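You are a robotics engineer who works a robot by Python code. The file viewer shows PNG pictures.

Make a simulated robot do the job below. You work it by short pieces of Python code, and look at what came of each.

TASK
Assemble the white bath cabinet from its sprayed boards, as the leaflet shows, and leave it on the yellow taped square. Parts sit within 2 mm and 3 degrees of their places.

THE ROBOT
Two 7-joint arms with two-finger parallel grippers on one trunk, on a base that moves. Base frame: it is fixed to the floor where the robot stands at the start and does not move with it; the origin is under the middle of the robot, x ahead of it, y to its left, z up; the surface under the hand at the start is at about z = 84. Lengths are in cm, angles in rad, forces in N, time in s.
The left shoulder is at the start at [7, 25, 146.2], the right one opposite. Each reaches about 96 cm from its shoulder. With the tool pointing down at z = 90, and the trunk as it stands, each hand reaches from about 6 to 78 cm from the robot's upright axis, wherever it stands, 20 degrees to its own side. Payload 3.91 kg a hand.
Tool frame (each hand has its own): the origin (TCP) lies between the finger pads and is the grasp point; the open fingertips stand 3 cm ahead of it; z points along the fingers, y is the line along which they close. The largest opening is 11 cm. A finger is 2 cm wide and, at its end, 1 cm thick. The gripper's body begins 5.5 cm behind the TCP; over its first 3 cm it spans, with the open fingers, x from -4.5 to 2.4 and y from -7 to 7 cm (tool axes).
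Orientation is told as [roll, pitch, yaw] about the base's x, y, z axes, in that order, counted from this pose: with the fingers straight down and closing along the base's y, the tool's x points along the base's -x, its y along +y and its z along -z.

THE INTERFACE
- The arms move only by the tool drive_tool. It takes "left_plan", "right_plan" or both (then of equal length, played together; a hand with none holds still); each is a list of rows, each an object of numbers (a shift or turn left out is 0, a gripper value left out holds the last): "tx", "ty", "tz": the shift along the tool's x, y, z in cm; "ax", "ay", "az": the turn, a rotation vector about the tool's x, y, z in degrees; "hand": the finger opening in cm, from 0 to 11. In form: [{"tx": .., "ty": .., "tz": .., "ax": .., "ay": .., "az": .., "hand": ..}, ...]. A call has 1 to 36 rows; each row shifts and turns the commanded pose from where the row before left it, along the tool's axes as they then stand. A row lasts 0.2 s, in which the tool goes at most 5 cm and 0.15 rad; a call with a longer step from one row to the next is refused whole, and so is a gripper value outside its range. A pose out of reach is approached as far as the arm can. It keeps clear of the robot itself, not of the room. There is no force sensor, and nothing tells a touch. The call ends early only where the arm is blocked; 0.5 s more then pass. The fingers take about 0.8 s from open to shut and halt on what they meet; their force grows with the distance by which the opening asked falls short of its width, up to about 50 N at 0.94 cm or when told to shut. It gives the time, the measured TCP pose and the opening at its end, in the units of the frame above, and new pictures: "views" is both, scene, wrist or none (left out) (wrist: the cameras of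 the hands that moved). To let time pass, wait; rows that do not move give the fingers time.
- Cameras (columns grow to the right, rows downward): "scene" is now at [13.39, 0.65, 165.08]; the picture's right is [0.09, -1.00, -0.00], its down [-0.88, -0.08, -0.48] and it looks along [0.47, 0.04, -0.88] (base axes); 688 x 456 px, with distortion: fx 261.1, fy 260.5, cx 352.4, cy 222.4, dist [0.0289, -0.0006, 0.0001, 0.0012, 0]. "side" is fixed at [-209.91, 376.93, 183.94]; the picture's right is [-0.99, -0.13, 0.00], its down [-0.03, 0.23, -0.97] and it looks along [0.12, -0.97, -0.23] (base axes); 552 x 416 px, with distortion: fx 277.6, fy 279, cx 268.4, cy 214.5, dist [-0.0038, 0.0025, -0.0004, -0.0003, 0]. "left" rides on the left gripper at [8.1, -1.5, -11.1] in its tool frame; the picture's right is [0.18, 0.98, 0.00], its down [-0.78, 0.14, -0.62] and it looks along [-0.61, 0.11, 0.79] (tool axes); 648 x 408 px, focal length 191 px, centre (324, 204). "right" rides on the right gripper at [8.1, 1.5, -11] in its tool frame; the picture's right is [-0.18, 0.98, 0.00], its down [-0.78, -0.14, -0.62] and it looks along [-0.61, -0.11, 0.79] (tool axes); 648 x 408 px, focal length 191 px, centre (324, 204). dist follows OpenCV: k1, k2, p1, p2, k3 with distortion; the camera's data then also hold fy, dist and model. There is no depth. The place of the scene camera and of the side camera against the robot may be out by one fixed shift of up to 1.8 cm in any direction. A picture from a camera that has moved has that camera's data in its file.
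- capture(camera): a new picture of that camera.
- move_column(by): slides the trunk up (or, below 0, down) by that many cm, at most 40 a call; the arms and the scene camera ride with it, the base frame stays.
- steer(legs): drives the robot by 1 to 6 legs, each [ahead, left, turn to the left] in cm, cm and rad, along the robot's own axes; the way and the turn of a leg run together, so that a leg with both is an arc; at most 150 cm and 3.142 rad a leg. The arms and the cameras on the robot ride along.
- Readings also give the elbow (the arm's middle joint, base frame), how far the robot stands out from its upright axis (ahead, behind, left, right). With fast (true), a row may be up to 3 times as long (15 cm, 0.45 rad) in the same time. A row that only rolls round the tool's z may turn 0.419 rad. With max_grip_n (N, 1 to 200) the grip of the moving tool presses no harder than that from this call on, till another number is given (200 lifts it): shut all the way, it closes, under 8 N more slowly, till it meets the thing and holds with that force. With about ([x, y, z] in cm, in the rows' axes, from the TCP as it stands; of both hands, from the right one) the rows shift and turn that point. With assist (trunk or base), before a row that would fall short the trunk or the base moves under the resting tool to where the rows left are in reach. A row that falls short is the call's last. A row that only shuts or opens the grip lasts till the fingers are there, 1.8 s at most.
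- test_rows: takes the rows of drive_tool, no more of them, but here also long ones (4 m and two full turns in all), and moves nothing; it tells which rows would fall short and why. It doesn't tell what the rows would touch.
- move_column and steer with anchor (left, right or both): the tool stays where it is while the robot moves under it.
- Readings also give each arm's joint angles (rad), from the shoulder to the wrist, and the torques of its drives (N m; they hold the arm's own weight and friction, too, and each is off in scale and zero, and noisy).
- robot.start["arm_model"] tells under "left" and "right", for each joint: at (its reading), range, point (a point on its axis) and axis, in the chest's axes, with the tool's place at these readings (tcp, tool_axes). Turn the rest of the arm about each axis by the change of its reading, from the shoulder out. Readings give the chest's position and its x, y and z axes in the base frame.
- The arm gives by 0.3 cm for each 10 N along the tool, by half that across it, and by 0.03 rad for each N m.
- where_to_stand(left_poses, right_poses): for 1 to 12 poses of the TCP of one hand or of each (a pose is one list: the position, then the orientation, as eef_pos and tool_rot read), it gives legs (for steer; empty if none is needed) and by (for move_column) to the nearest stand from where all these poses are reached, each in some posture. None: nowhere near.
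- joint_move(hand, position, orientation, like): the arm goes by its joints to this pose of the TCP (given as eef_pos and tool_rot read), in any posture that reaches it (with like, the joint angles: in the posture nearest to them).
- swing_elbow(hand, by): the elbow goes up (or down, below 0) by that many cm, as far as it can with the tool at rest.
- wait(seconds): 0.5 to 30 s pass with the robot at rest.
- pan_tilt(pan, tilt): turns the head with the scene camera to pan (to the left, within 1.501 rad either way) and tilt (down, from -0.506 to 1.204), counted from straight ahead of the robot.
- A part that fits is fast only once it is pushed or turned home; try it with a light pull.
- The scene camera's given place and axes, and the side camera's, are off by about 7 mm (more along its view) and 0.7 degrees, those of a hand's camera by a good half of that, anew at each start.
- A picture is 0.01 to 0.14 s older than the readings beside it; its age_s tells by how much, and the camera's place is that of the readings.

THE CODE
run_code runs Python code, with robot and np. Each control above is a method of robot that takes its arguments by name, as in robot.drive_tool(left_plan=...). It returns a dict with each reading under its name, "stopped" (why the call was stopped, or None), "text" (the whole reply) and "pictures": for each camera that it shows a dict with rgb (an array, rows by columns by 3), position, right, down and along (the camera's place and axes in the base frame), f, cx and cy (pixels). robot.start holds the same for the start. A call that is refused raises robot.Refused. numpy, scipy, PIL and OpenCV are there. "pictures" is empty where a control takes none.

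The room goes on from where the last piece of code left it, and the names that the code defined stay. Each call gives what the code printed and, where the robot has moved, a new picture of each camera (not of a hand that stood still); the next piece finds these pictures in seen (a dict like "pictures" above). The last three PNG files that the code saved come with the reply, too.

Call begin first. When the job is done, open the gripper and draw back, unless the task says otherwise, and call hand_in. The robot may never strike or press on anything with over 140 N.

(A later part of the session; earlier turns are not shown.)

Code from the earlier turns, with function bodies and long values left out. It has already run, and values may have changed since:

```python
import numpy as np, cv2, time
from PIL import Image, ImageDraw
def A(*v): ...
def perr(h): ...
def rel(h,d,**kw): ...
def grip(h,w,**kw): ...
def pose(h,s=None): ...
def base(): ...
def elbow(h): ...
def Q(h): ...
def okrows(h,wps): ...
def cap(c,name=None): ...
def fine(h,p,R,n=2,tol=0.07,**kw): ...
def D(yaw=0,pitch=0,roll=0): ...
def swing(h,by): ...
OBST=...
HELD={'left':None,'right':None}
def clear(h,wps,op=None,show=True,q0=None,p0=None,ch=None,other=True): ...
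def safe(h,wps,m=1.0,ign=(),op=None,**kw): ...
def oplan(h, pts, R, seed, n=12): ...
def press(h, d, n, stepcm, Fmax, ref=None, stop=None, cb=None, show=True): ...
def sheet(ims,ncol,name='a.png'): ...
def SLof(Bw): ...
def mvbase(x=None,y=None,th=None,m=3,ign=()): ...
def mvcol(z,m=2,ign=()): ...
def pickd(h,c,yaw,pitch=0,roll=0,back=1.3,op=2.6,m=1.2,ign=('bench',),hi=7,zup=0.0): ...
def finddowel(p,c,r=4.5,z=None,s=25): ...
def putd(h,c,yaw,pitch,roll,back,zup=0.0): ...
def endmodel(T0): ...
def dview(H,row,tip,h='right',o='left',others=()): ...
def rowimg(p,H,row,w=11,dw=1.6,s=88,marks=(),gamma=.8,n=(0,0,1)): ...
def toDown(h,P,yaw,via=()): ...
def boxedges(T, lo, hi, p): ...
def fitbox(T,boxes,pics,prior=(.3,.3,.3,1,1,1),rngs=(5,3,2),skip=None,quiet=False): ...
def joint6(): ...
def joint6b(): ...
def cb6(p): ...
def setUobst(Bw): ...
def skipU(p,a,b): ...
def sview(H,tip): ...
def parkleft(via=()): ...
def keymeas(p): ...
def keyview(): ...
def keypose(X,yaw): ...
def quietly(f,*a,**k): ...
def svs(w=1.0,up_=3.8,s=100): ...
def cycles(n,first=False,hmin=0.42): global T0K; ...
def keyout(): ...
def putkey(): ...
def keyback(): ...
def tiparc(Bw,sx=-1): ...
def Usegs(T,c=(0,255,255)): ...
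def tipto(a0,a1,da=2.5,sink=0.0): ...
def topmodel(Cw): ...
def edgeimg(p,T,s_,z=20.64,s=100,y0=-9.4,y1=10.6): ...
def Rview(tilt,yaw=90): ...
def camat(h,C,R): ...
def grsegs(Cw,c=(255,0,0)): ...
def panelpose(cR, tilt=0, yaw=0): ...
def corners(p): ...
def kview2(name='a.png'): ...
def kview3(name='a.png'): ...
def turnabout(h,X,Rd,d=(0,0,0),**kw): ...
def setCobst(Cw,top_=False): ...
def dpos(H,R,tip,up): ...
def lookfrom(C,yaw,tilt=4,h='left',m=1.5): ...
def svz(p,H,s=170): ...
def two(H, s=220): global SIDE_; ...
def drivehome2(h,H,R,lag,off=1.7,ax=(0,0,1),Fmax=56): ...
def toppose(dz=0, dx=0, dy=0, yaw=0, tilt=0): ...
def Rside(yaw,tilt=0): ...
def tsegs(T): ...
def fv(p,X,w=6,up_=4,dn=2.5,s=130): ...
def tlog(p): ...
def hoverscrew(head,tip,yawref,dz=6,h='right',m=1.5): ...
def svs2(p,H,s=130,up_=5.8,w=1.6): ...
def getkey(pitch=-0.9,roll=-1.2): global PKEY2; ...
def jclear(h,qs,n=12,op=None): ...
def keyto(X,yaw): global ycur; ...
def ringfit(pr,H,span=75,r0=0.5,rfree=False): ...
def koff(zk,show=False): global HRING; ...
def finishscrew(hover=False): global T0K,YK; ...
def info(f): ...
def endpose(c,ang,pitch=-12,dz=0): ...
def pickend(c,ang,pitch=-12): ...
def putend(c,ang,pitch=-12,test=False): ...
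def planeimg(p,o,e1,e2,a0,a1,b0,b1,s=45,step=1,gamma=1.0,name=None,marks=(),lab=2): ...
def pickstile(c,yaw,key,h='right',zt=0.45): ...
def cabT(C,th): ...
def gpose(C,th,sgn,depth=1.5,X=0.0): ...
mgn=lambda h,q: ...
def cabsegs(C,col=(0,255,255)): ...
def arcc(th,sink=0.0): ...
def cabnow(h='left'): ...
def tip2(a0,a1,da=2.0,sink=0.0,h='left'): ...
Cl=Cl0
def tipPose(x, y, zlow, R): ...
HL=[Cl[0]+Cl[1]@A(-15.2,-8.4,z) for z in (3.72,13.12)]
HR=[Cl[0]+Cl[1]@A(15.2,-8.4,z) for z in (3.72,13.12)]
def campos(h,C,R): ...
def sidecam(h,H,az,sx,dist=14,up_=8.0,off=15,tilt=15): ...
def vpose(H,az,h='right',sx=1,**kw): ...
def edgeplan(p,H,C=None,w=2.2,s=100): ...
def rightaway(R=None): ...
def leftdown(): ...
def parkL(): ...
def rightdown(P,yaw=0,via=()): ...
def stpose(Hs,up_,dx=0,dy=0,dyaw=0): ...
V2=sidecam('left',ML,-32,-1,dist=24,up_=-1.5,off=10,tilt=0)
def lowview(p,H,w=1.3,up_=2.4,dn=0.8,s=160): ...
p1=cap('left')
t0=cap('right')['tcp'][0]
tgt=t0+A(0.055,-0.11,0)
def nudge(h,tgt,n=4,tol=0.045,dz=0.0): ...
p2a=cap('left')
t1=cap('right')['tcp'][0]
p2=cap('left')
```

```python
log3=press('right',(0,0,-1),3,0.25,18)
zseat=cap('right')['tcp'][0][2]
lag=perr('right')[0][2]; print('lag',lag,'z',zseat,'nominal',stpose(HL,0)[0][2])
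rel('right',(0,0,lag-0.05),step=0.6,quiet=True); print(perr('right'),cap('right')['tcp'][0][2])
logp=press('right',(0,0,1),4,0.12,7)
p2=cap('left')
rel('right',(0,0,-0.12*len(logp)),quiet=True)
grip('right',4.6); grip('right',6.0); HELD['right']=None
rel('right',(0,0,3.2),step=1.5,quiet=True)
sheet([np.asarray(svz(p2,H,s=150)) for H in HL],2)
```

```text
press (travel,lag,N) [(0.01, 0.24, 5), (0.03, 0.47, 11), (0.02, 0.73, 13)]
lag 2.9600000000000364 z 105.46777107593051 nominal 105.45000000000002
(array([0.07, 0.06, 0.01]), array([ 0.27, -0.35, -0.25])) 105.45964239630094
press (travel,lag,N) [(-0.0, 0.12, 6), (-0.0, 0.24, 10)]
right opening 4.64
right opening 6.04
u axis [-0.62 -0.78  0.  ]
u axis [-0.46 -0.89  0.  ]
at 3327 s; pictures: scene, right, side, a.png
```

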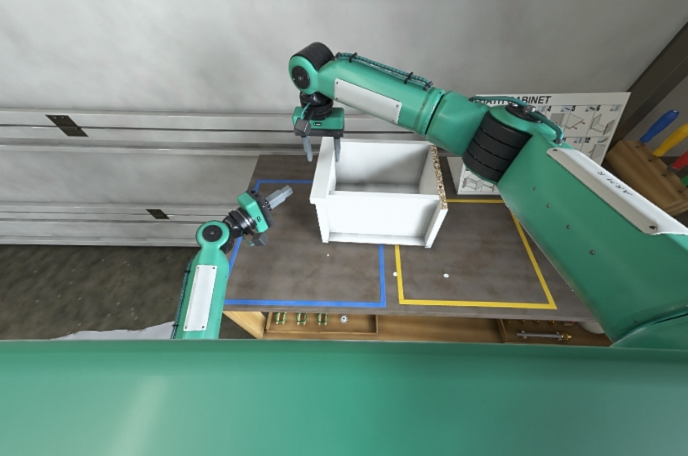

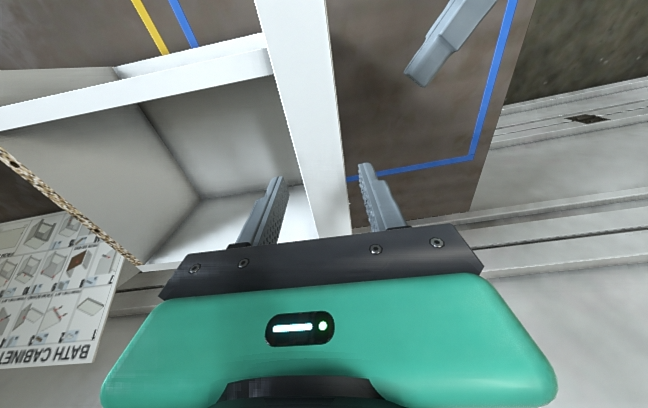

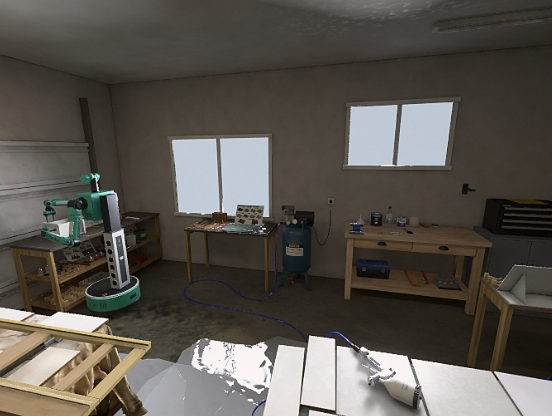

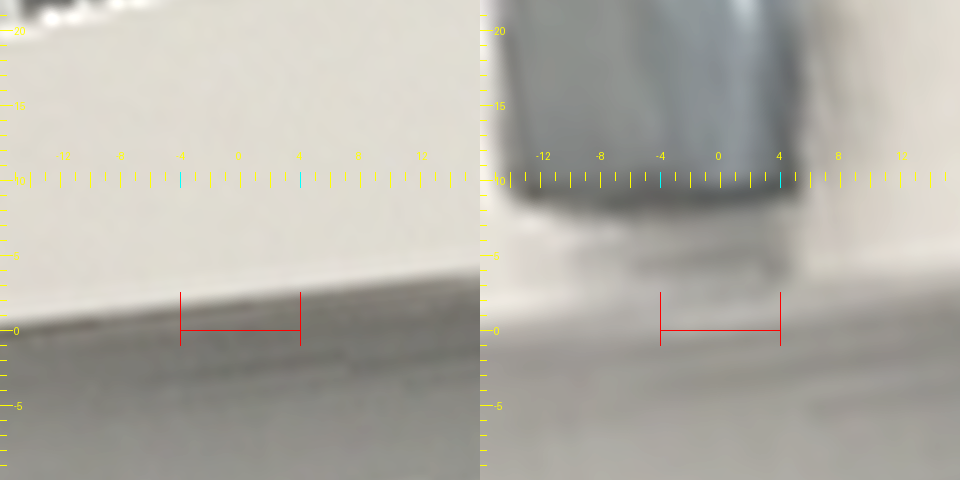

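```python
OBST['STL']=(Cl[0],Cl[1],A(-17.2,-10.4,-3.81),A(-13.2,-8.4,22.1))
safe('right',[(A(70,95,120),D(0)),(A(62,70,120),D(0))],m=0.5,quiet=True)
Fc=Cl[0]+Cl[1]@A(-15.2,-8.4,-3.81)
V3=sidecam('left',Fc,-45,-1,dist=19,up_=0.0,off=14,tilt=0)
safe('left',[V3],m=2,op=0,quiet=True); p3=cap('left')
a=planeimg(p3,Fc,Cl[1][:,0],Cl[1][:,1],-3,3,-3,2,s=110,step=0.5,lab=1)
b=planeimg(p3,Fc+Cl[1][:,0]*-0.8,-Cl[1][:,2],Cl[1][:,1],-4,2,-3,2,s=110,step=0.5,lab=1)
sheet([a,b],2)
```

```text
at 3332 s; pictures: scene, right, left, side, a.png
```

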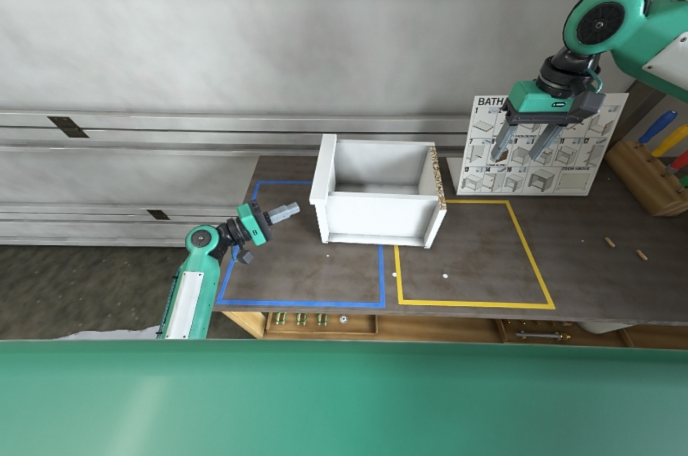

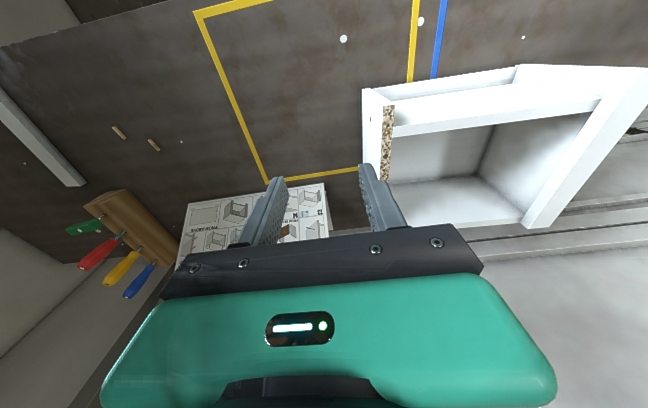

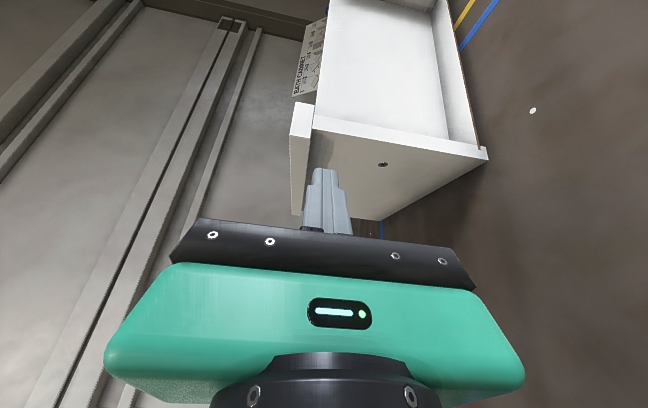

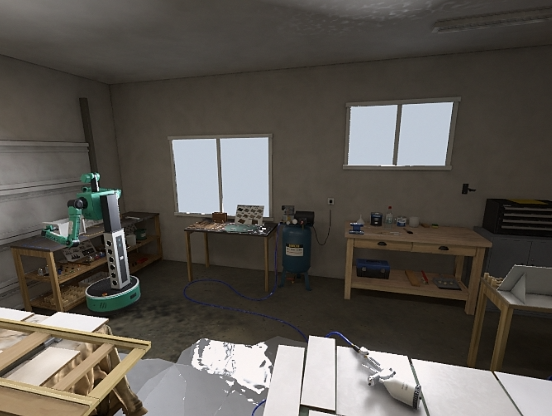

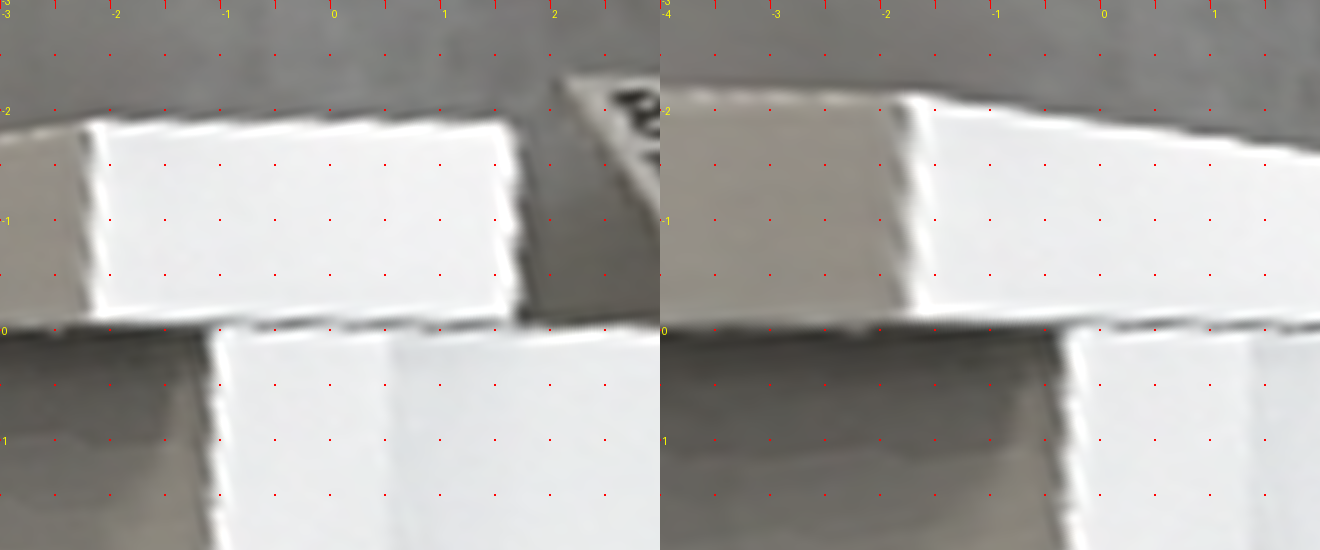

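```python
grip('right',0,max_grip_n=200)
def pressat(h,X,R,F=62,key='STL'):
    P=X-3*R[:,2]
    safe(h,[(P+A(0,0,3),R)],m=1.0,op=0,quiet=True); fine(h,P+A(0,0,0.5),R)
    lg=press(h,(0,0,-1),11,0.4,F)
    z=cap(h)['tcp'][0][2]-3
    rel(h,(0,0,lg[-1][1]+1.0),step=0.8,quiet=True); rel(h,(0,0,2),quiet=True)
    print('tip z %.2f'%z); return z
safe('right',[(A(68,95,116),D(-1.9))],m=1.5,op=0,quiet=True)
pressat('right',HL[0]+A(-1,0.03,1.85),D(-1.9))
p3=cap('left'); a=planeimg(p3,Fc,Cl[1][:,0],Cl[1][:,1],-3,3,-3,2,s=110,step=0.5,lab=1)
pressat('right',HL[1]+A(0,0,1.85),D(-1.9))
p3=cap('left'); b=planeimg(p3,Fc,Cl[1][:,0],Cl[1][:,1],-3,3,-3,2,s=110,step=0.5,lab=1)
sheet([a,b],2)
```

```text
right opening 0.0
right fine [ 68.41 109.32 107.41] e [-0.02 -0.05  0.01] [ 0.09  0.11 -0.05]
press (travel,lag,N) [(0.31, 0.09, -1), (0.51, 0.29, 6), (0.5, 0.7, 13), (0.58, 1.02, 19), (0.59, 1.41, 28), (0.58, 1.82, 37), (0.59, 2.21, 47), (0.58, 2.62, 53), (0.56, 3.04, 59), (0.56, 3.44, 70)]
tip z 103.85
right fine [ 78.88 108.98 107.3 ] e [ 0.06 -0.05 -0.1 ] [-0.07 -0.16  0.09]
press (travel,lag,N) [(0.35, 0.05, -1), (0.48, 0.32, 8), (0.49, 0.71, 15), (0.49, 1.11, 22), (0.47, 1.53, 34), (0.47, 1.93, 44), (0.47, 2.33, 50), (0.47, 2.73, 57), (0.43, 3.17, 63)]
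tip z 103.87
at 3360 s; pictures: scene, right, side, a.png
```

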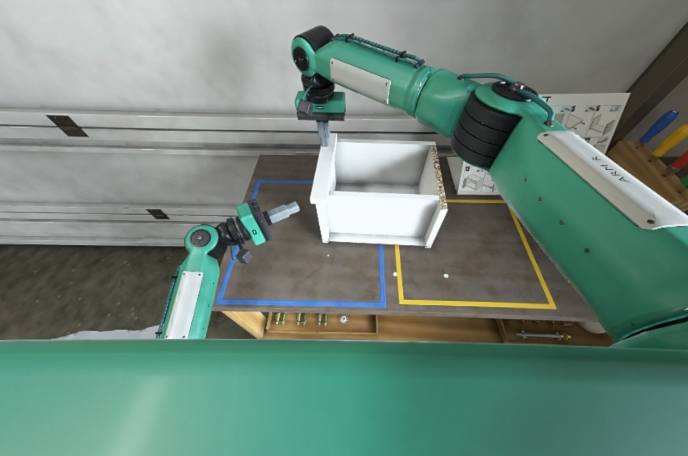

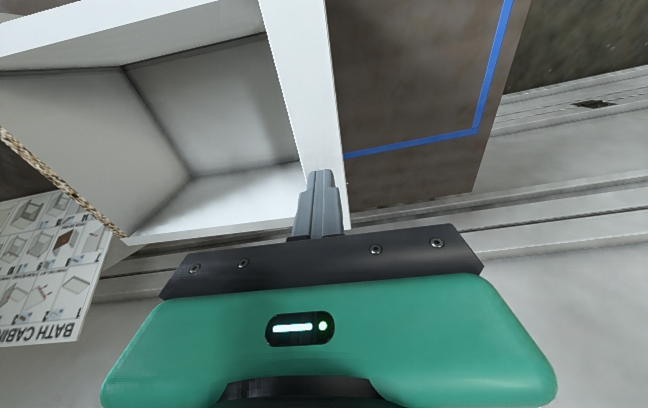

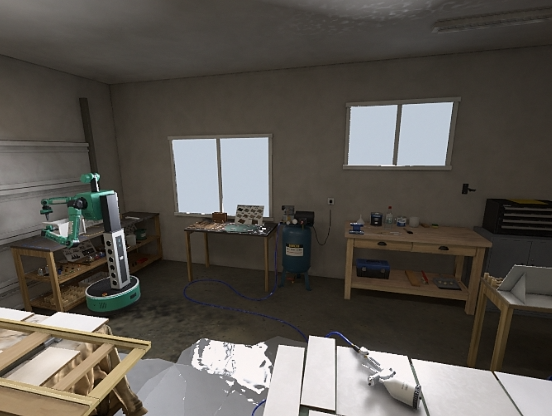

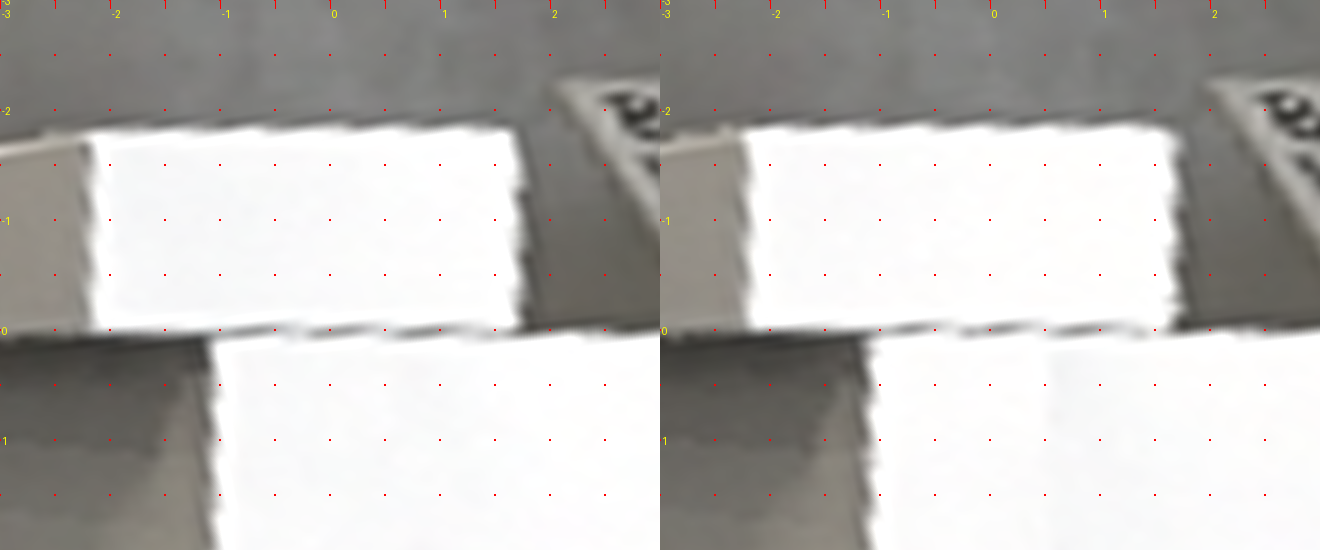

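```python
safe('right',[(A(70,95,120),D(0)),(A(62,70,118),D(0))],m=0.5,quiet=True)
grip('right',2.6,max_grip_n=200)
mvcol(133)
def vposeL(H,az,**kw): return vpose(H,-az,h='left',sx=-1,**kw)
def leftaway():
    b=base(); P,R0_=pose('left')
    R=vposeL(HR[1],55)[1]
    safe('left',[(P+A(-2,4,7),R0_),(A(b[0]+55,b[1]+26,125),R)],m=1.5,op=0,quiet=True)
leftaway(); print(Q('left').round(2))
mvbase(4,62,0,m=2)
pickd('right',A(64.1,27.1),10,zup=-0.05)
sheet(pickd.ims,3)
```

```text
right opening 2.58
chest z 132.91
[ 0.37  0.6   0.09  1.98  1.84 -1.26  0.86]
baseW [ 4.35 62.43  0.48]
dowel [63.95 27.01] -170.3 len 3.17
dowel [63.95 27.01] -170.1 len 3.29
right fine [62.69 26.75 87.99] e [ 0.03 -0.03  0.01] [ 0.   -0.07  0.14]
at [0.04 0.15 0.07]
right opening 0.6
held 0.6
tip [-2.73  0.    2.6 ] dir [-1.  0.  0.]
at 3378 s; pictures: scene, right, left, side, a.png
```

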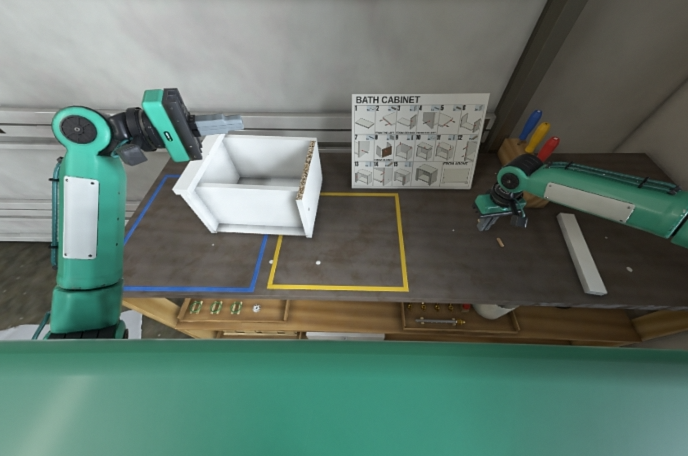

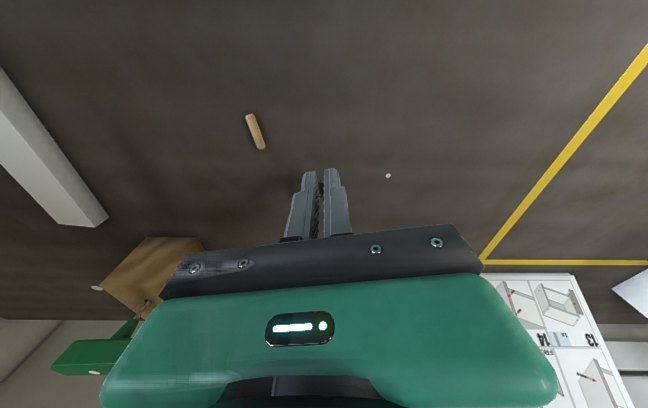

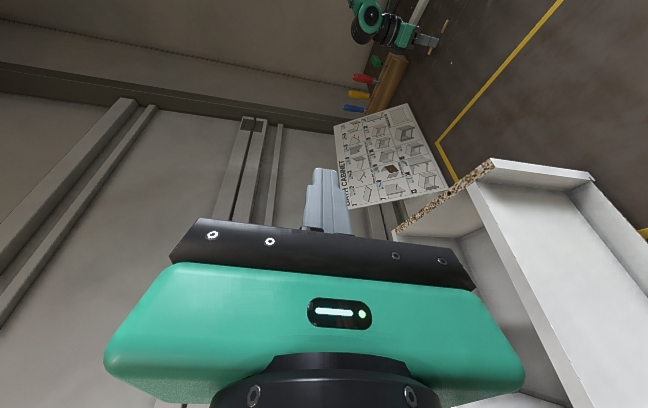

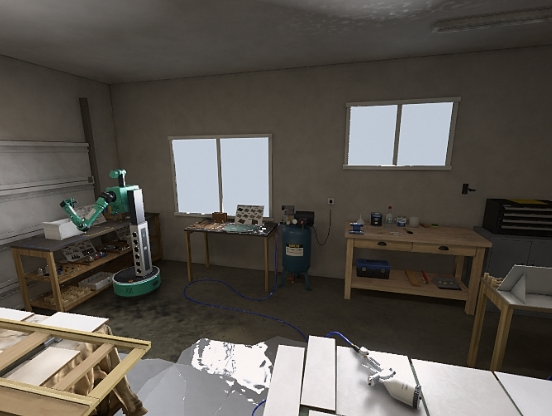

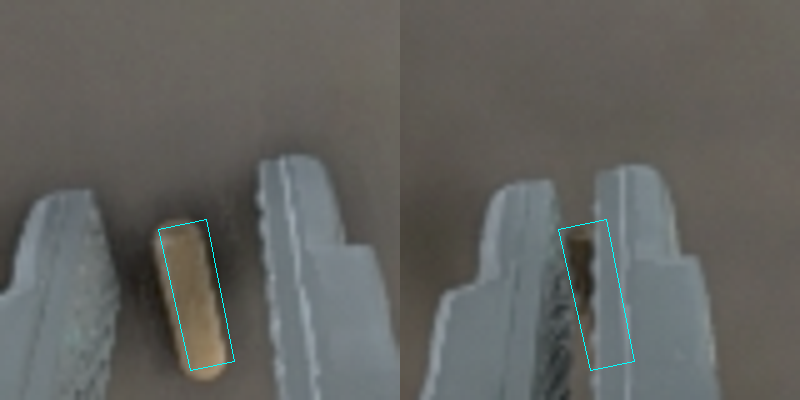

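```python
tipR=pickd.tip.copy()
safe('right',[(A(58,32,104),D(10)),(A(56,46,118),D(0))],m=2,quiet=True)
mvbase(8.5,92,0,m=2)
RRi=Rview(0,76)
H=HR[1]
Ph=dpos(H,RRi,tipR,6)
w=oplan('right',[A(66,72,120),Ph+A(-1,-1,4),Ph],RRi,[0.6,0.4,-0.3,1.35,-1.2,1.2,-1.3])
print(okrows('right',w)); clear('right',w)
safe('right',w,m=2,quiet=True); print(Q('right').round(2))
safe('right',[(dpos(H,RRi,tipR,1.3),RRi)],m=0.3,step=1.5,quiet=True); fine('right',dpos(H,RRi,tipR,1.0),RRi)
VB=vposeL(H,70,up_=12,tilt=14); mid=vposeL(H,40,up_=12,tilt=14); VA=vposeL(H,10,up_=12,tilt=14)
w=[(VB[0]+A(-2,4,6),VB[1]),VB]
print(okrows('left',w+[mid,VA])); clear('left',w+[mid,VA],op=0)
```

```text
baseW [ 8.03 92.2   0.77]
(True, 'every row is in reach')
clear {} ikerr 0.00 marg 0.25 q [ 0.54  0.32 -0.14  1.37 -1.31  1.26 -1.25]
[ 0.52  0.34 -0.15  1.4  -1.3   1.25 -1.24]
right fine [ 77.1   76.1  105.64] e [-0.08 -0.03 -0.14] [ 0.   -0.03  0.33]
(True, 'every row is in reach')
clear {'B': 2.8, 'SL': 1.8, 'TOP': 3.7, 'STL': 0.0, 'arm': 3.4} ikerr 0.00 marg 0.14 q [ 0.31 -0.26 -0.45  1.73 -0.12 -0.79  1.58]
at 3393 s; pictures: scene, right, left, side
```

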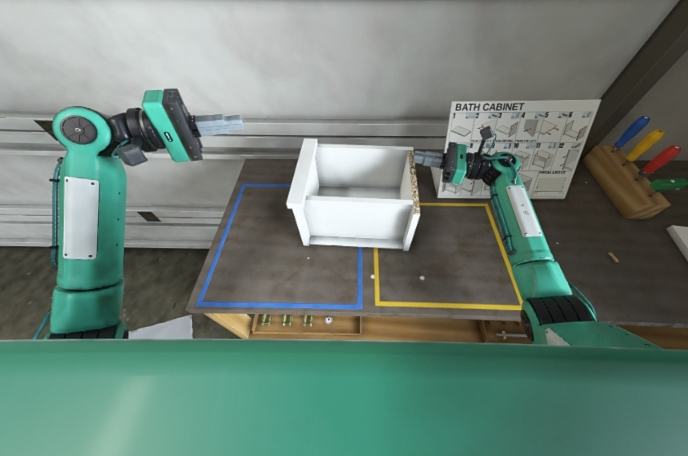

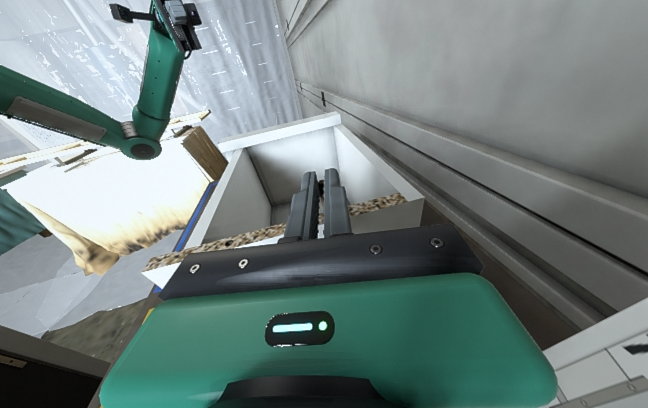

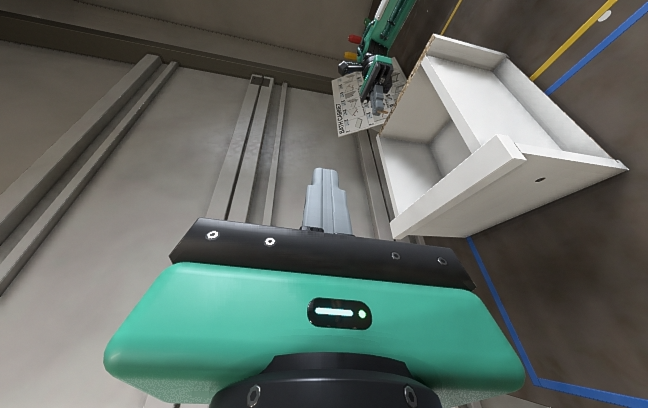

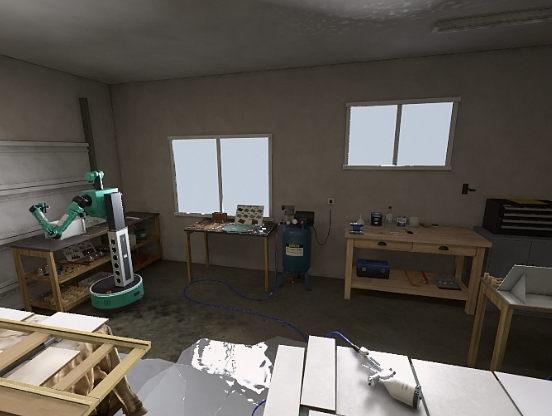

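```python
safe('left',[(VB[0]+A(-3,6,9),VB[1])],m=2,op=0,quiet=True); print(elbow('left'),Q('left').round(2))
swing('left',14); print(elbow('left'),Q('left').round(2))
clear('left',[VB],op=0); clear('left',[VB,mid,VA],op=0)
```

```text
[ 45.76 122.96 108.08] [ 0.84  0.15 -0.47  1.37  1.57 -1.23  0.65]
left elbow [ 49.43 134.49 122.57] [ 1.26  0.48 -1.3   1.37  2.39 -0.72  0.39]
[ 49.43 134.49 122.57] [ 1.26  0.48 -1.3   1.37  2.39 -0.72  0.39]
clear {'TOP': 3.7, 'STL': 5.4, 'arm': 3.6} ikerr 0.00 marg 0.46 q [ 1.15  0.25 -1.27  1.04  2.4  -0.77  0.18]
clear {'B': 4.0, 'TOP': 3.7, 'STL': 4.9, 'arm': 3.5} ikerr 10.84 marg 0.03 q [ 0.69  0.29 -1.07  1.73  2.83  0.93 -0.53]
at 3397 s; pictures: scene, right, left, side
```

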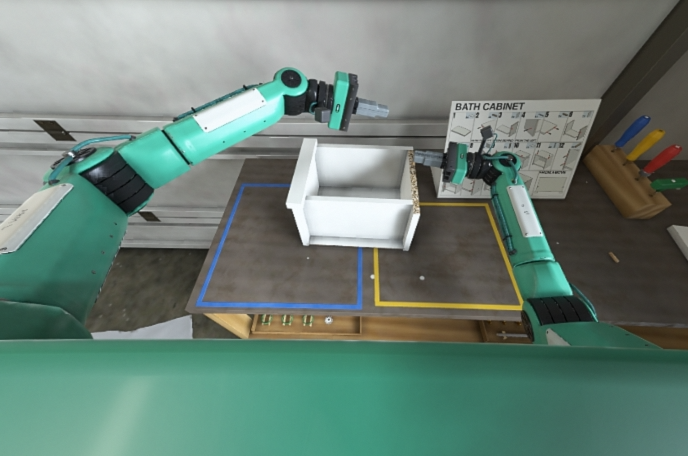

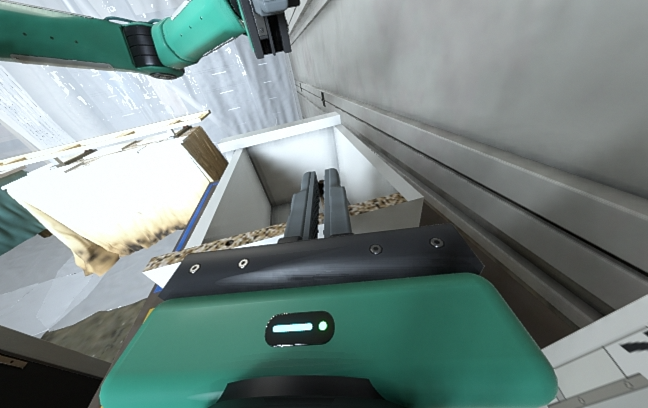

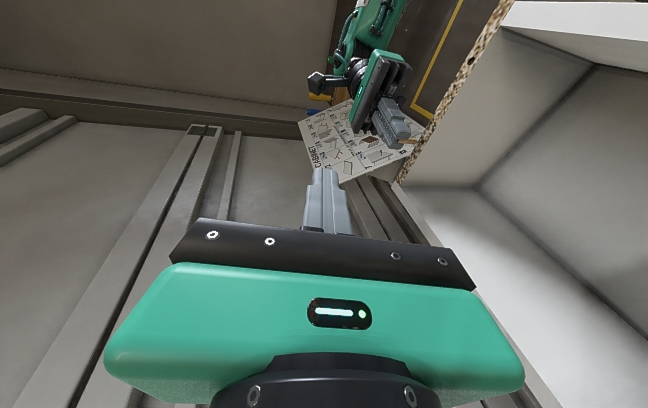

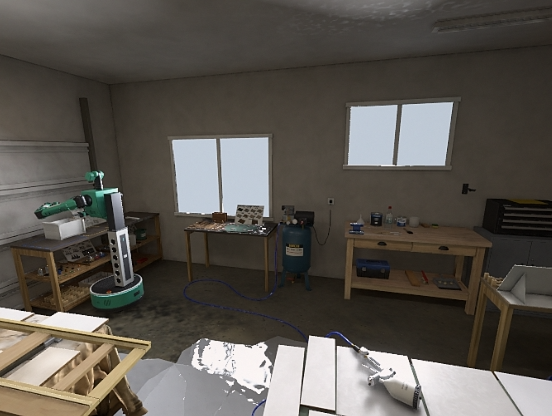

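```python
for tilt in (22,30,38):
    Vs=[vposeL(H,az,up_=12.5+(tilt-22)*0.1,tilt=tilt,dist=17,off=12) for az in (70,40,10)]
    print(tilt,okrows('left',Vs)[0]); clear('left',Vs,op=0)
```

```text
22 True
clear {'B': 3.7, 'TOP': 3.9, 'STL': 4.6, 'arm': 4.6} ikerr 17.48 marg 0.03 q [ 1.54  0.44 -2.11  1.8   2.83  1.01  0.45]
30 True
clear {'B': 4.3, 'TOP': 4.4, 'arm': 4.9} ikerr 12.65 marg 0.03 q [ 1.88  0.1  -2.54  1.76  2.83  0.75  1.14]
38 True
clear {'B': 5.0, 'TOP': 4.7, 'arm': 5.6} ikerr 14.12 marg 0.03 q [ 1.92  0.12 -2.54  1.75  2.83  0.54  1.21]
at 3397 s; pictures: scene, side
```

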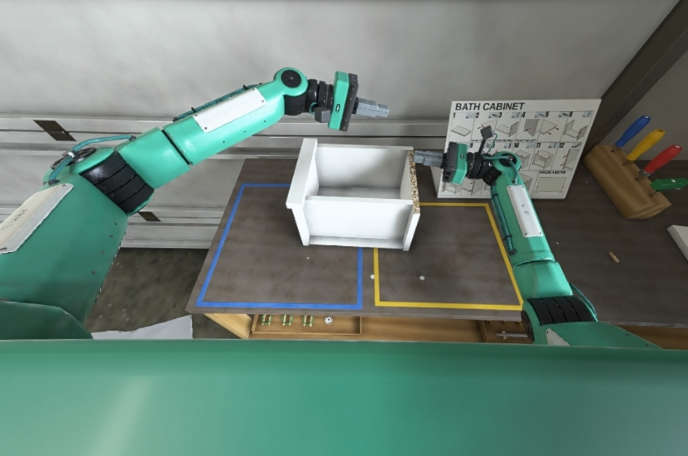

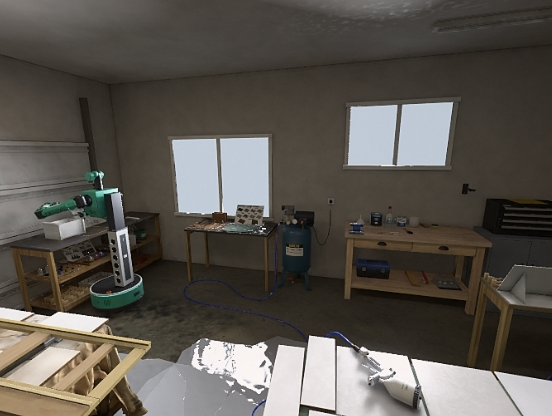

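```python
Vs=[vposeL(H,az,up_=13,tilt=30,dist=17,off=12) for az in (70,40,10)]
safe('left',[Vs[0]],m=2,op=0,quiet=True); print(Q('left').round(2),elbow('left'))
ps=[cap('left')]
clear('left',[Vs[1]],op=0)
sheet([np.asarray(svz(p,H,s=170)) for p in ps]+[edgeplan(p,H,s=123) for p in ps],2)
```

```text
[ 1.31  0.33 -1.5   1.16  2.23 -0.7   0.48] [ 52.23 129.09 122.91]
clear {'B': 5.7, 'TOP': 5.3, 'arm': 5.4} ikerr 0.00 marg 0.03 q [ 1.92  0.11 -2.54  1.61  2.47  0.36  1.29]
u axis [-0.94 -0.35  0.  ]
at 3399 s; pictures: scene, right, left, side, a.png
```

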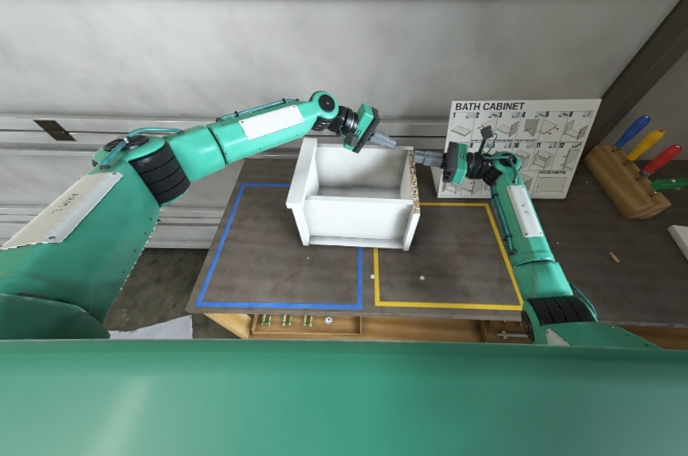

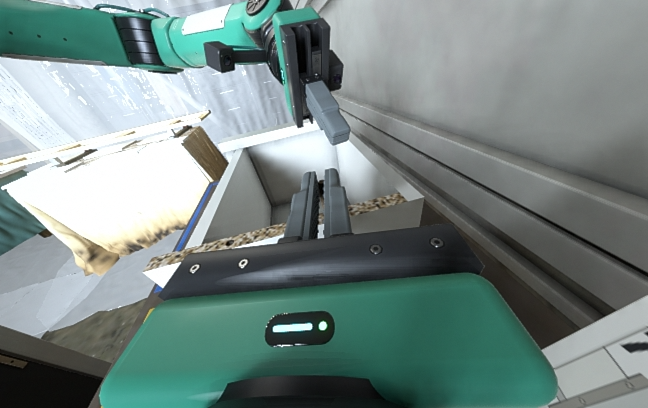

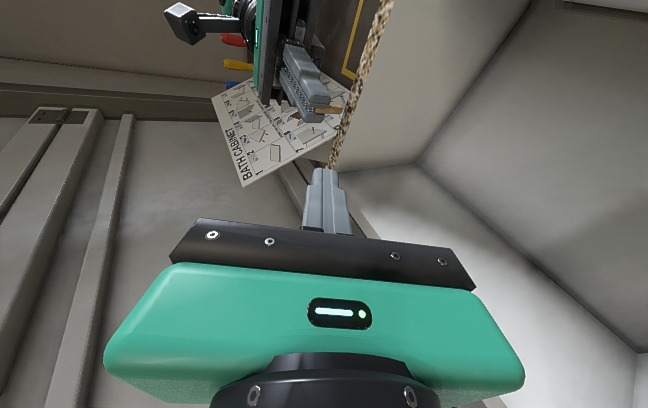

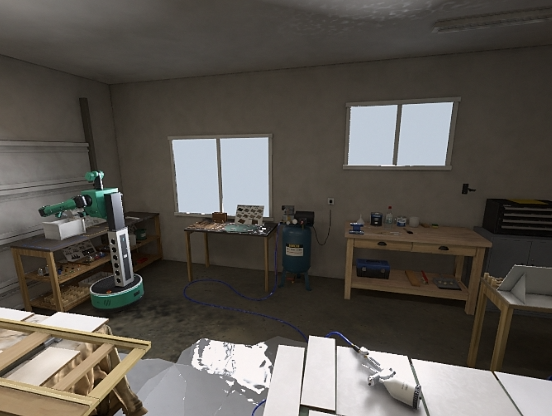

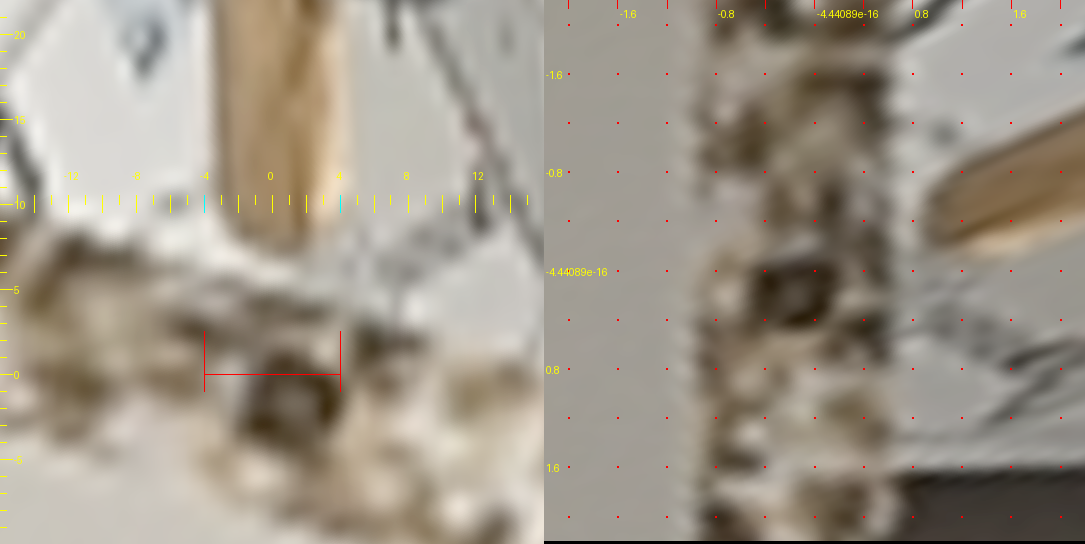

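```python
rel('right',(0,0,-0.35),quiet=True)
swing('left',-8); print(Q('left').round(2),elbow('left'))
ps=[cap('left')]
clear('left',[Vs[1]],op=0); clear('left',Vs[1:],op=0); print(okrows('left',Vs[1:]))
```

```text
left elbow [ 50.04 126.99 115.82] [ 1.09  0.27 -1.09  1.16  1.8  -0.91  0.62]
[ 1.09  0.27 -1.09  1.16  1.8  -0.91  0.62] [ 50.04 126.99 115.82]
clear {'B': 5.7, 'TOP': 5.3, 'arm': 5.4} ikerr 0.00 marg 0.73 q [ 1.07  0.42 -1.28  1.61  0.85 -0.63  1.89]
clear {'B': 4.0, 'SR': 5.9, 'TOP': 5.3, 'arm': 4.9} ikerr 0.00 marg 0.50 q [ 0.86  0.24 -1.15  1.78  0.1  -1.19  2.5 ]
(True, 'every row is in reach')
at 3401 s; pictures: scene, right, side
```

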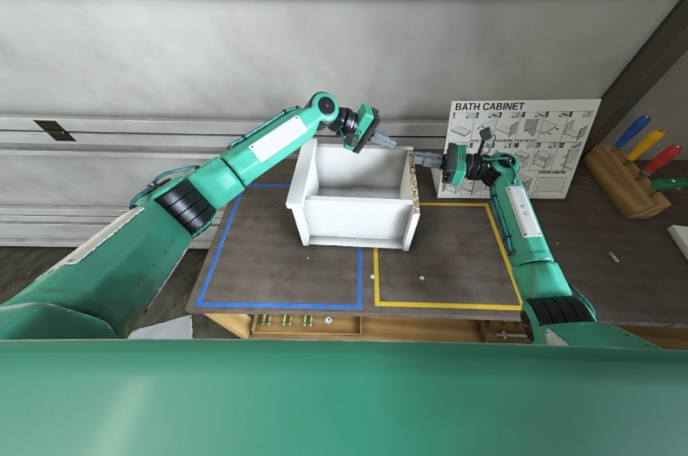

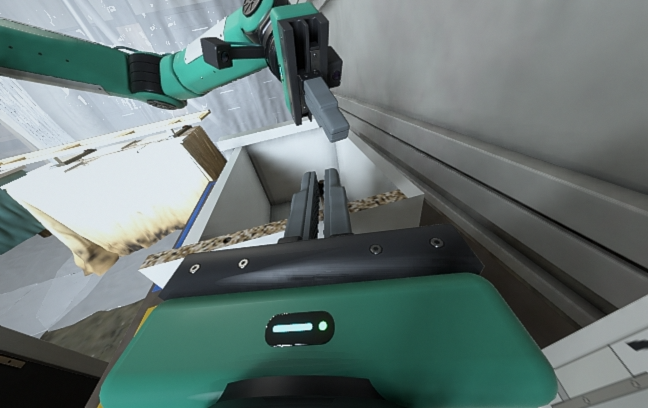

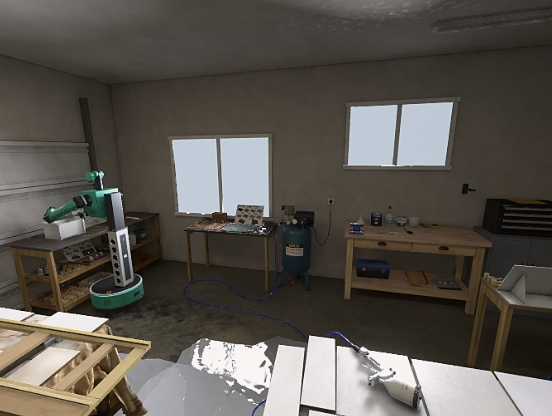

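```python
for V in Vs[1:]:
    safe('left',[V],m=2,op=0,quiet=True); ps.append(cap('left'))
sheet([np.asarray(svz(p,H,s=137)) for p in ps]+[edgeplan(p,H) for p in ps],3)
```

```text
u axis [-0.94 -0.35  0.  ]
u axis [-0.64 -0.77  0.  ]
u axis [-0.17 -0.98  0.  ]
at 3405 s; pictures: scene, left, side, a.png
```

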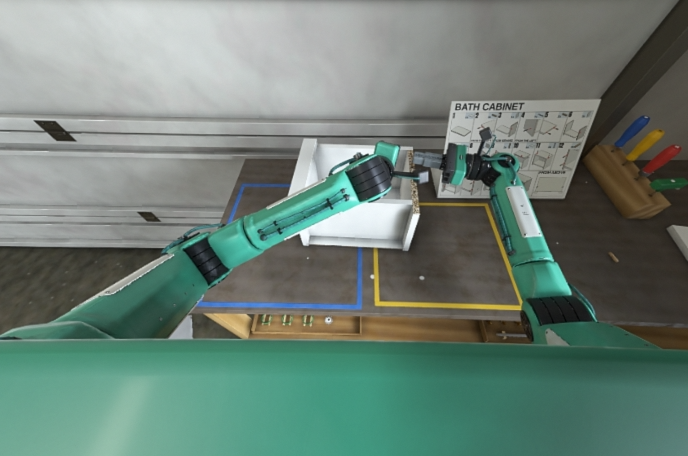

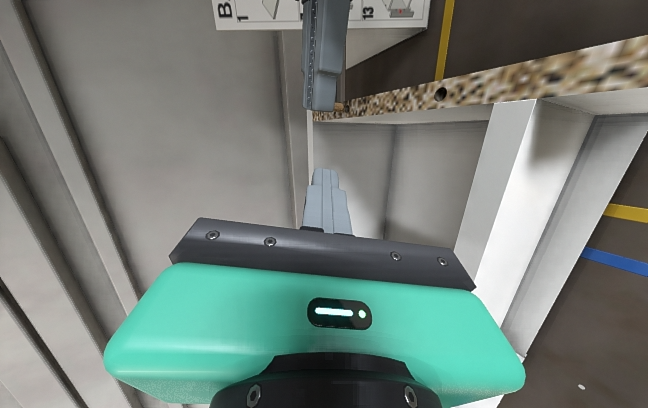

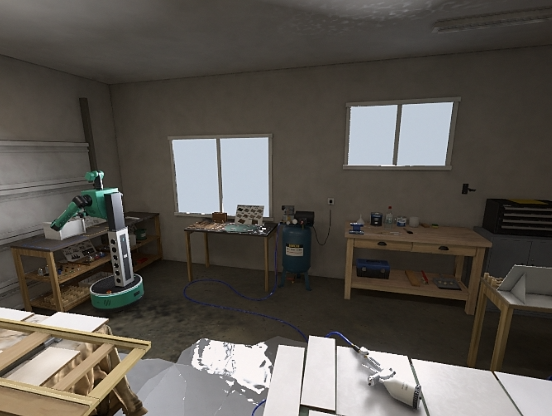

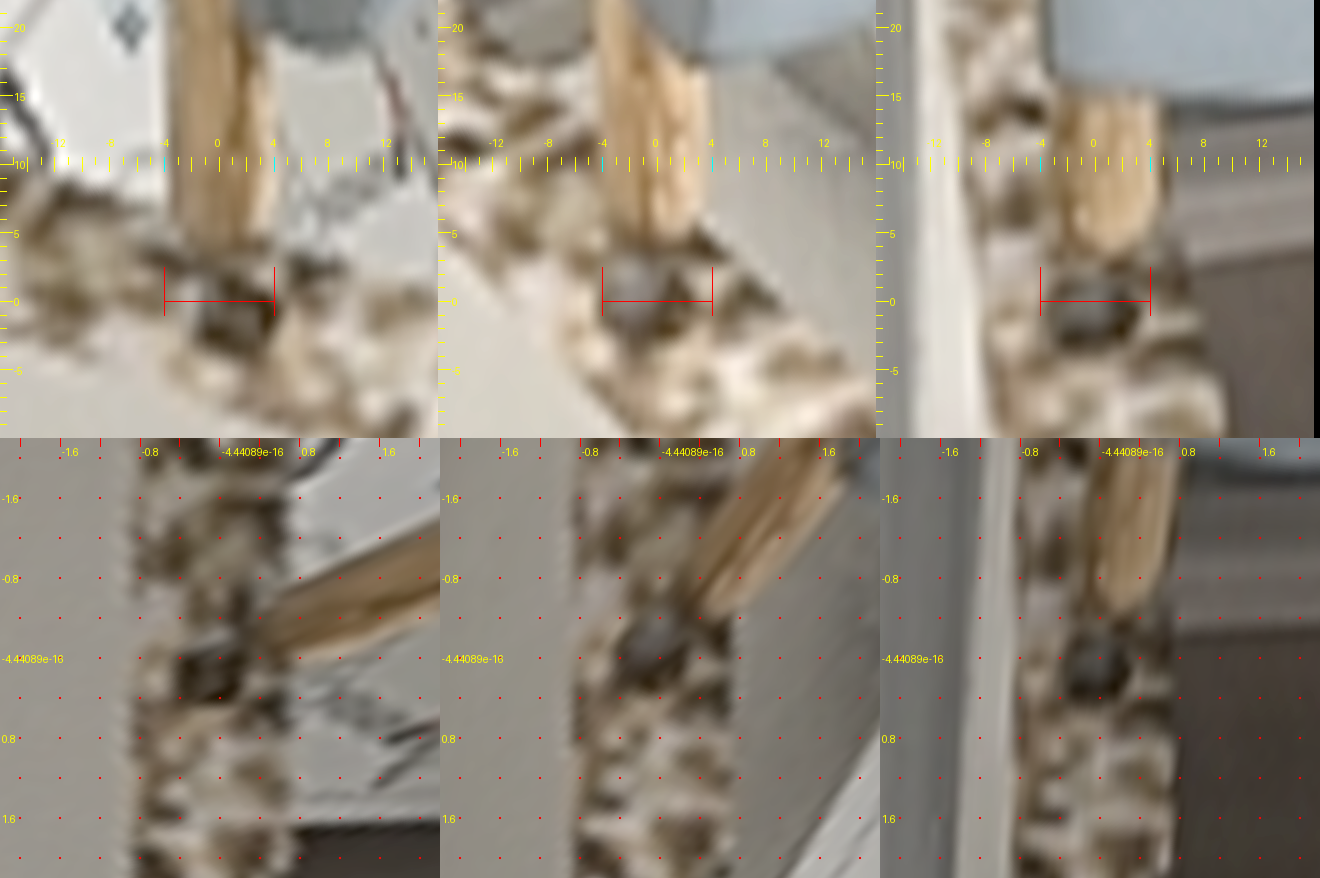

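```python
t0=cap('right')['tcp'][0]; nudge('right',t0+A(-0.13,0.145,0))
pa=cap('left'); safe('left',[Vs[1],Vs[0]],m=2,op=0,quiet=True); pb=cap('left')
sheet([np.asarray(svz(p,H,s=170)) for p in (pb,pa)],2)
```

```text
nudged 3 [ 0.02 -0.03 -0.06]
u axis [-0.94 -0.34  0.  ]
u axis [-0.18 -0.98  0.  ]
at 3409 s; pictures: scene, right, left, side, a.png
```

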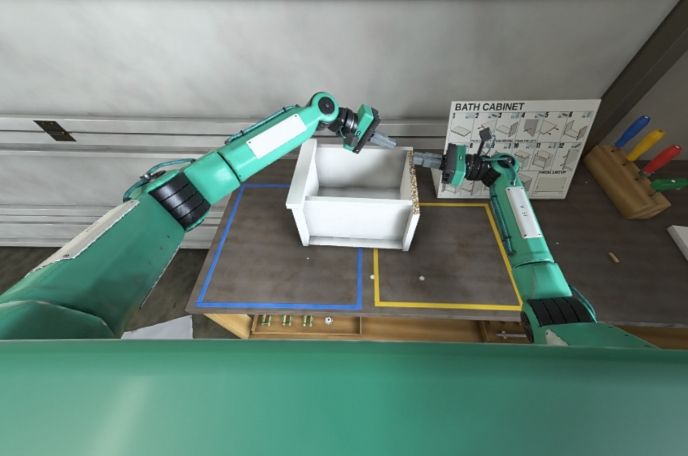

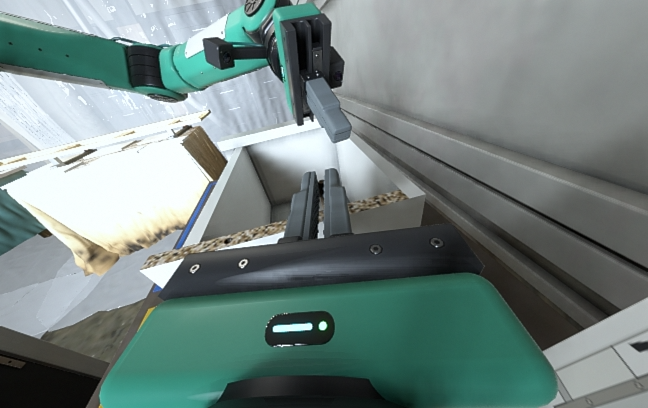

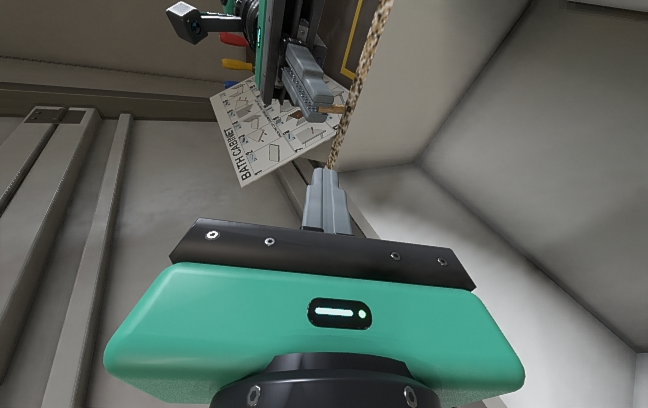

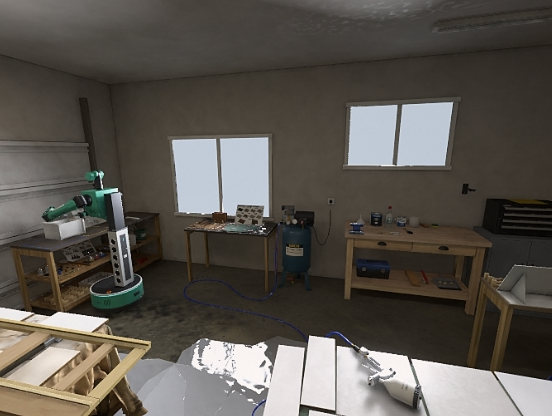

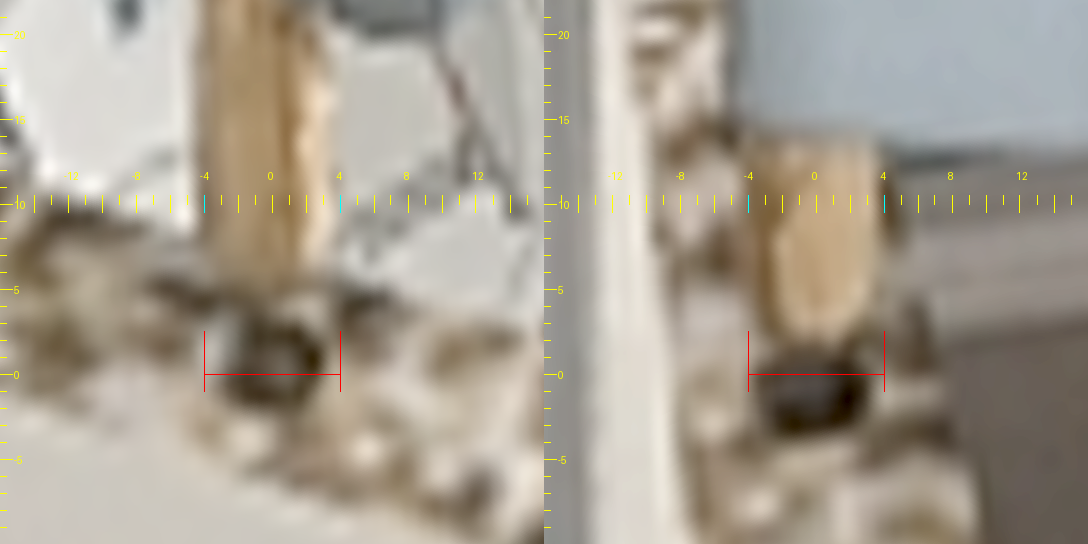

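```python
p0=cap('right')['tcp'][0]
log=press('right',(0,0,-1),12,0.25,19,stop=1.8)
p1=cap('right')['tcp'][0]; print((p1-p0).round(2))
if log[-1][0]>1.25:
    rel('left',(-1,3,2.5),quiet=True)
    drivehome2('right',H,RRi,log[-1][1])
pA=cap('left'); Image.fromarray(np.asarray(svz(pA,H))).save('a.png')
```

```text
press (travel,lag,N) [(0.18, 0.07, 0), (0.43, 0.07, 1), (0.69, 0.06, 1), (0.91, 0.09, 4), (1.03, 0.22, 6), (1.1, 0.4, 10), (1.31, 0.44, 13), (1.48, 0.52, 15), (1.51, 0.74, 18), (1.69, 0.81, 21)]
[-0.06  0.09 -1.69]
right opening 2.42
right opening 0.02
clear {'SR': 0.7} ikerr 0.00 marg 0.68 q [ 0.51  0.28 -0.16  1.24 -1.29  1.26 -1.42]
right fine [ 77.4   76.99 105.38] e [ 0.   -0.01  0.03] [ 0.11 -0.2   0.02]
press (travel,lag,N) [(0.57, -0.17, 1), (0.57, 0.23, 10), (0.57, 0.63, 17), (0.51, 1.09, 23), (0.84, 1.16, 28), (1.01, 1.39, 32), (1.15, 1.65, 37), (1.37, 1.83, 42), (1.55, 2.05, 47), (1.49, 2.51, 56)]
finger over face 0.92
u axis [-0.94 -0.34  0.  ]
at 3431 s; pictures: scene, right, left, side, a.png
```

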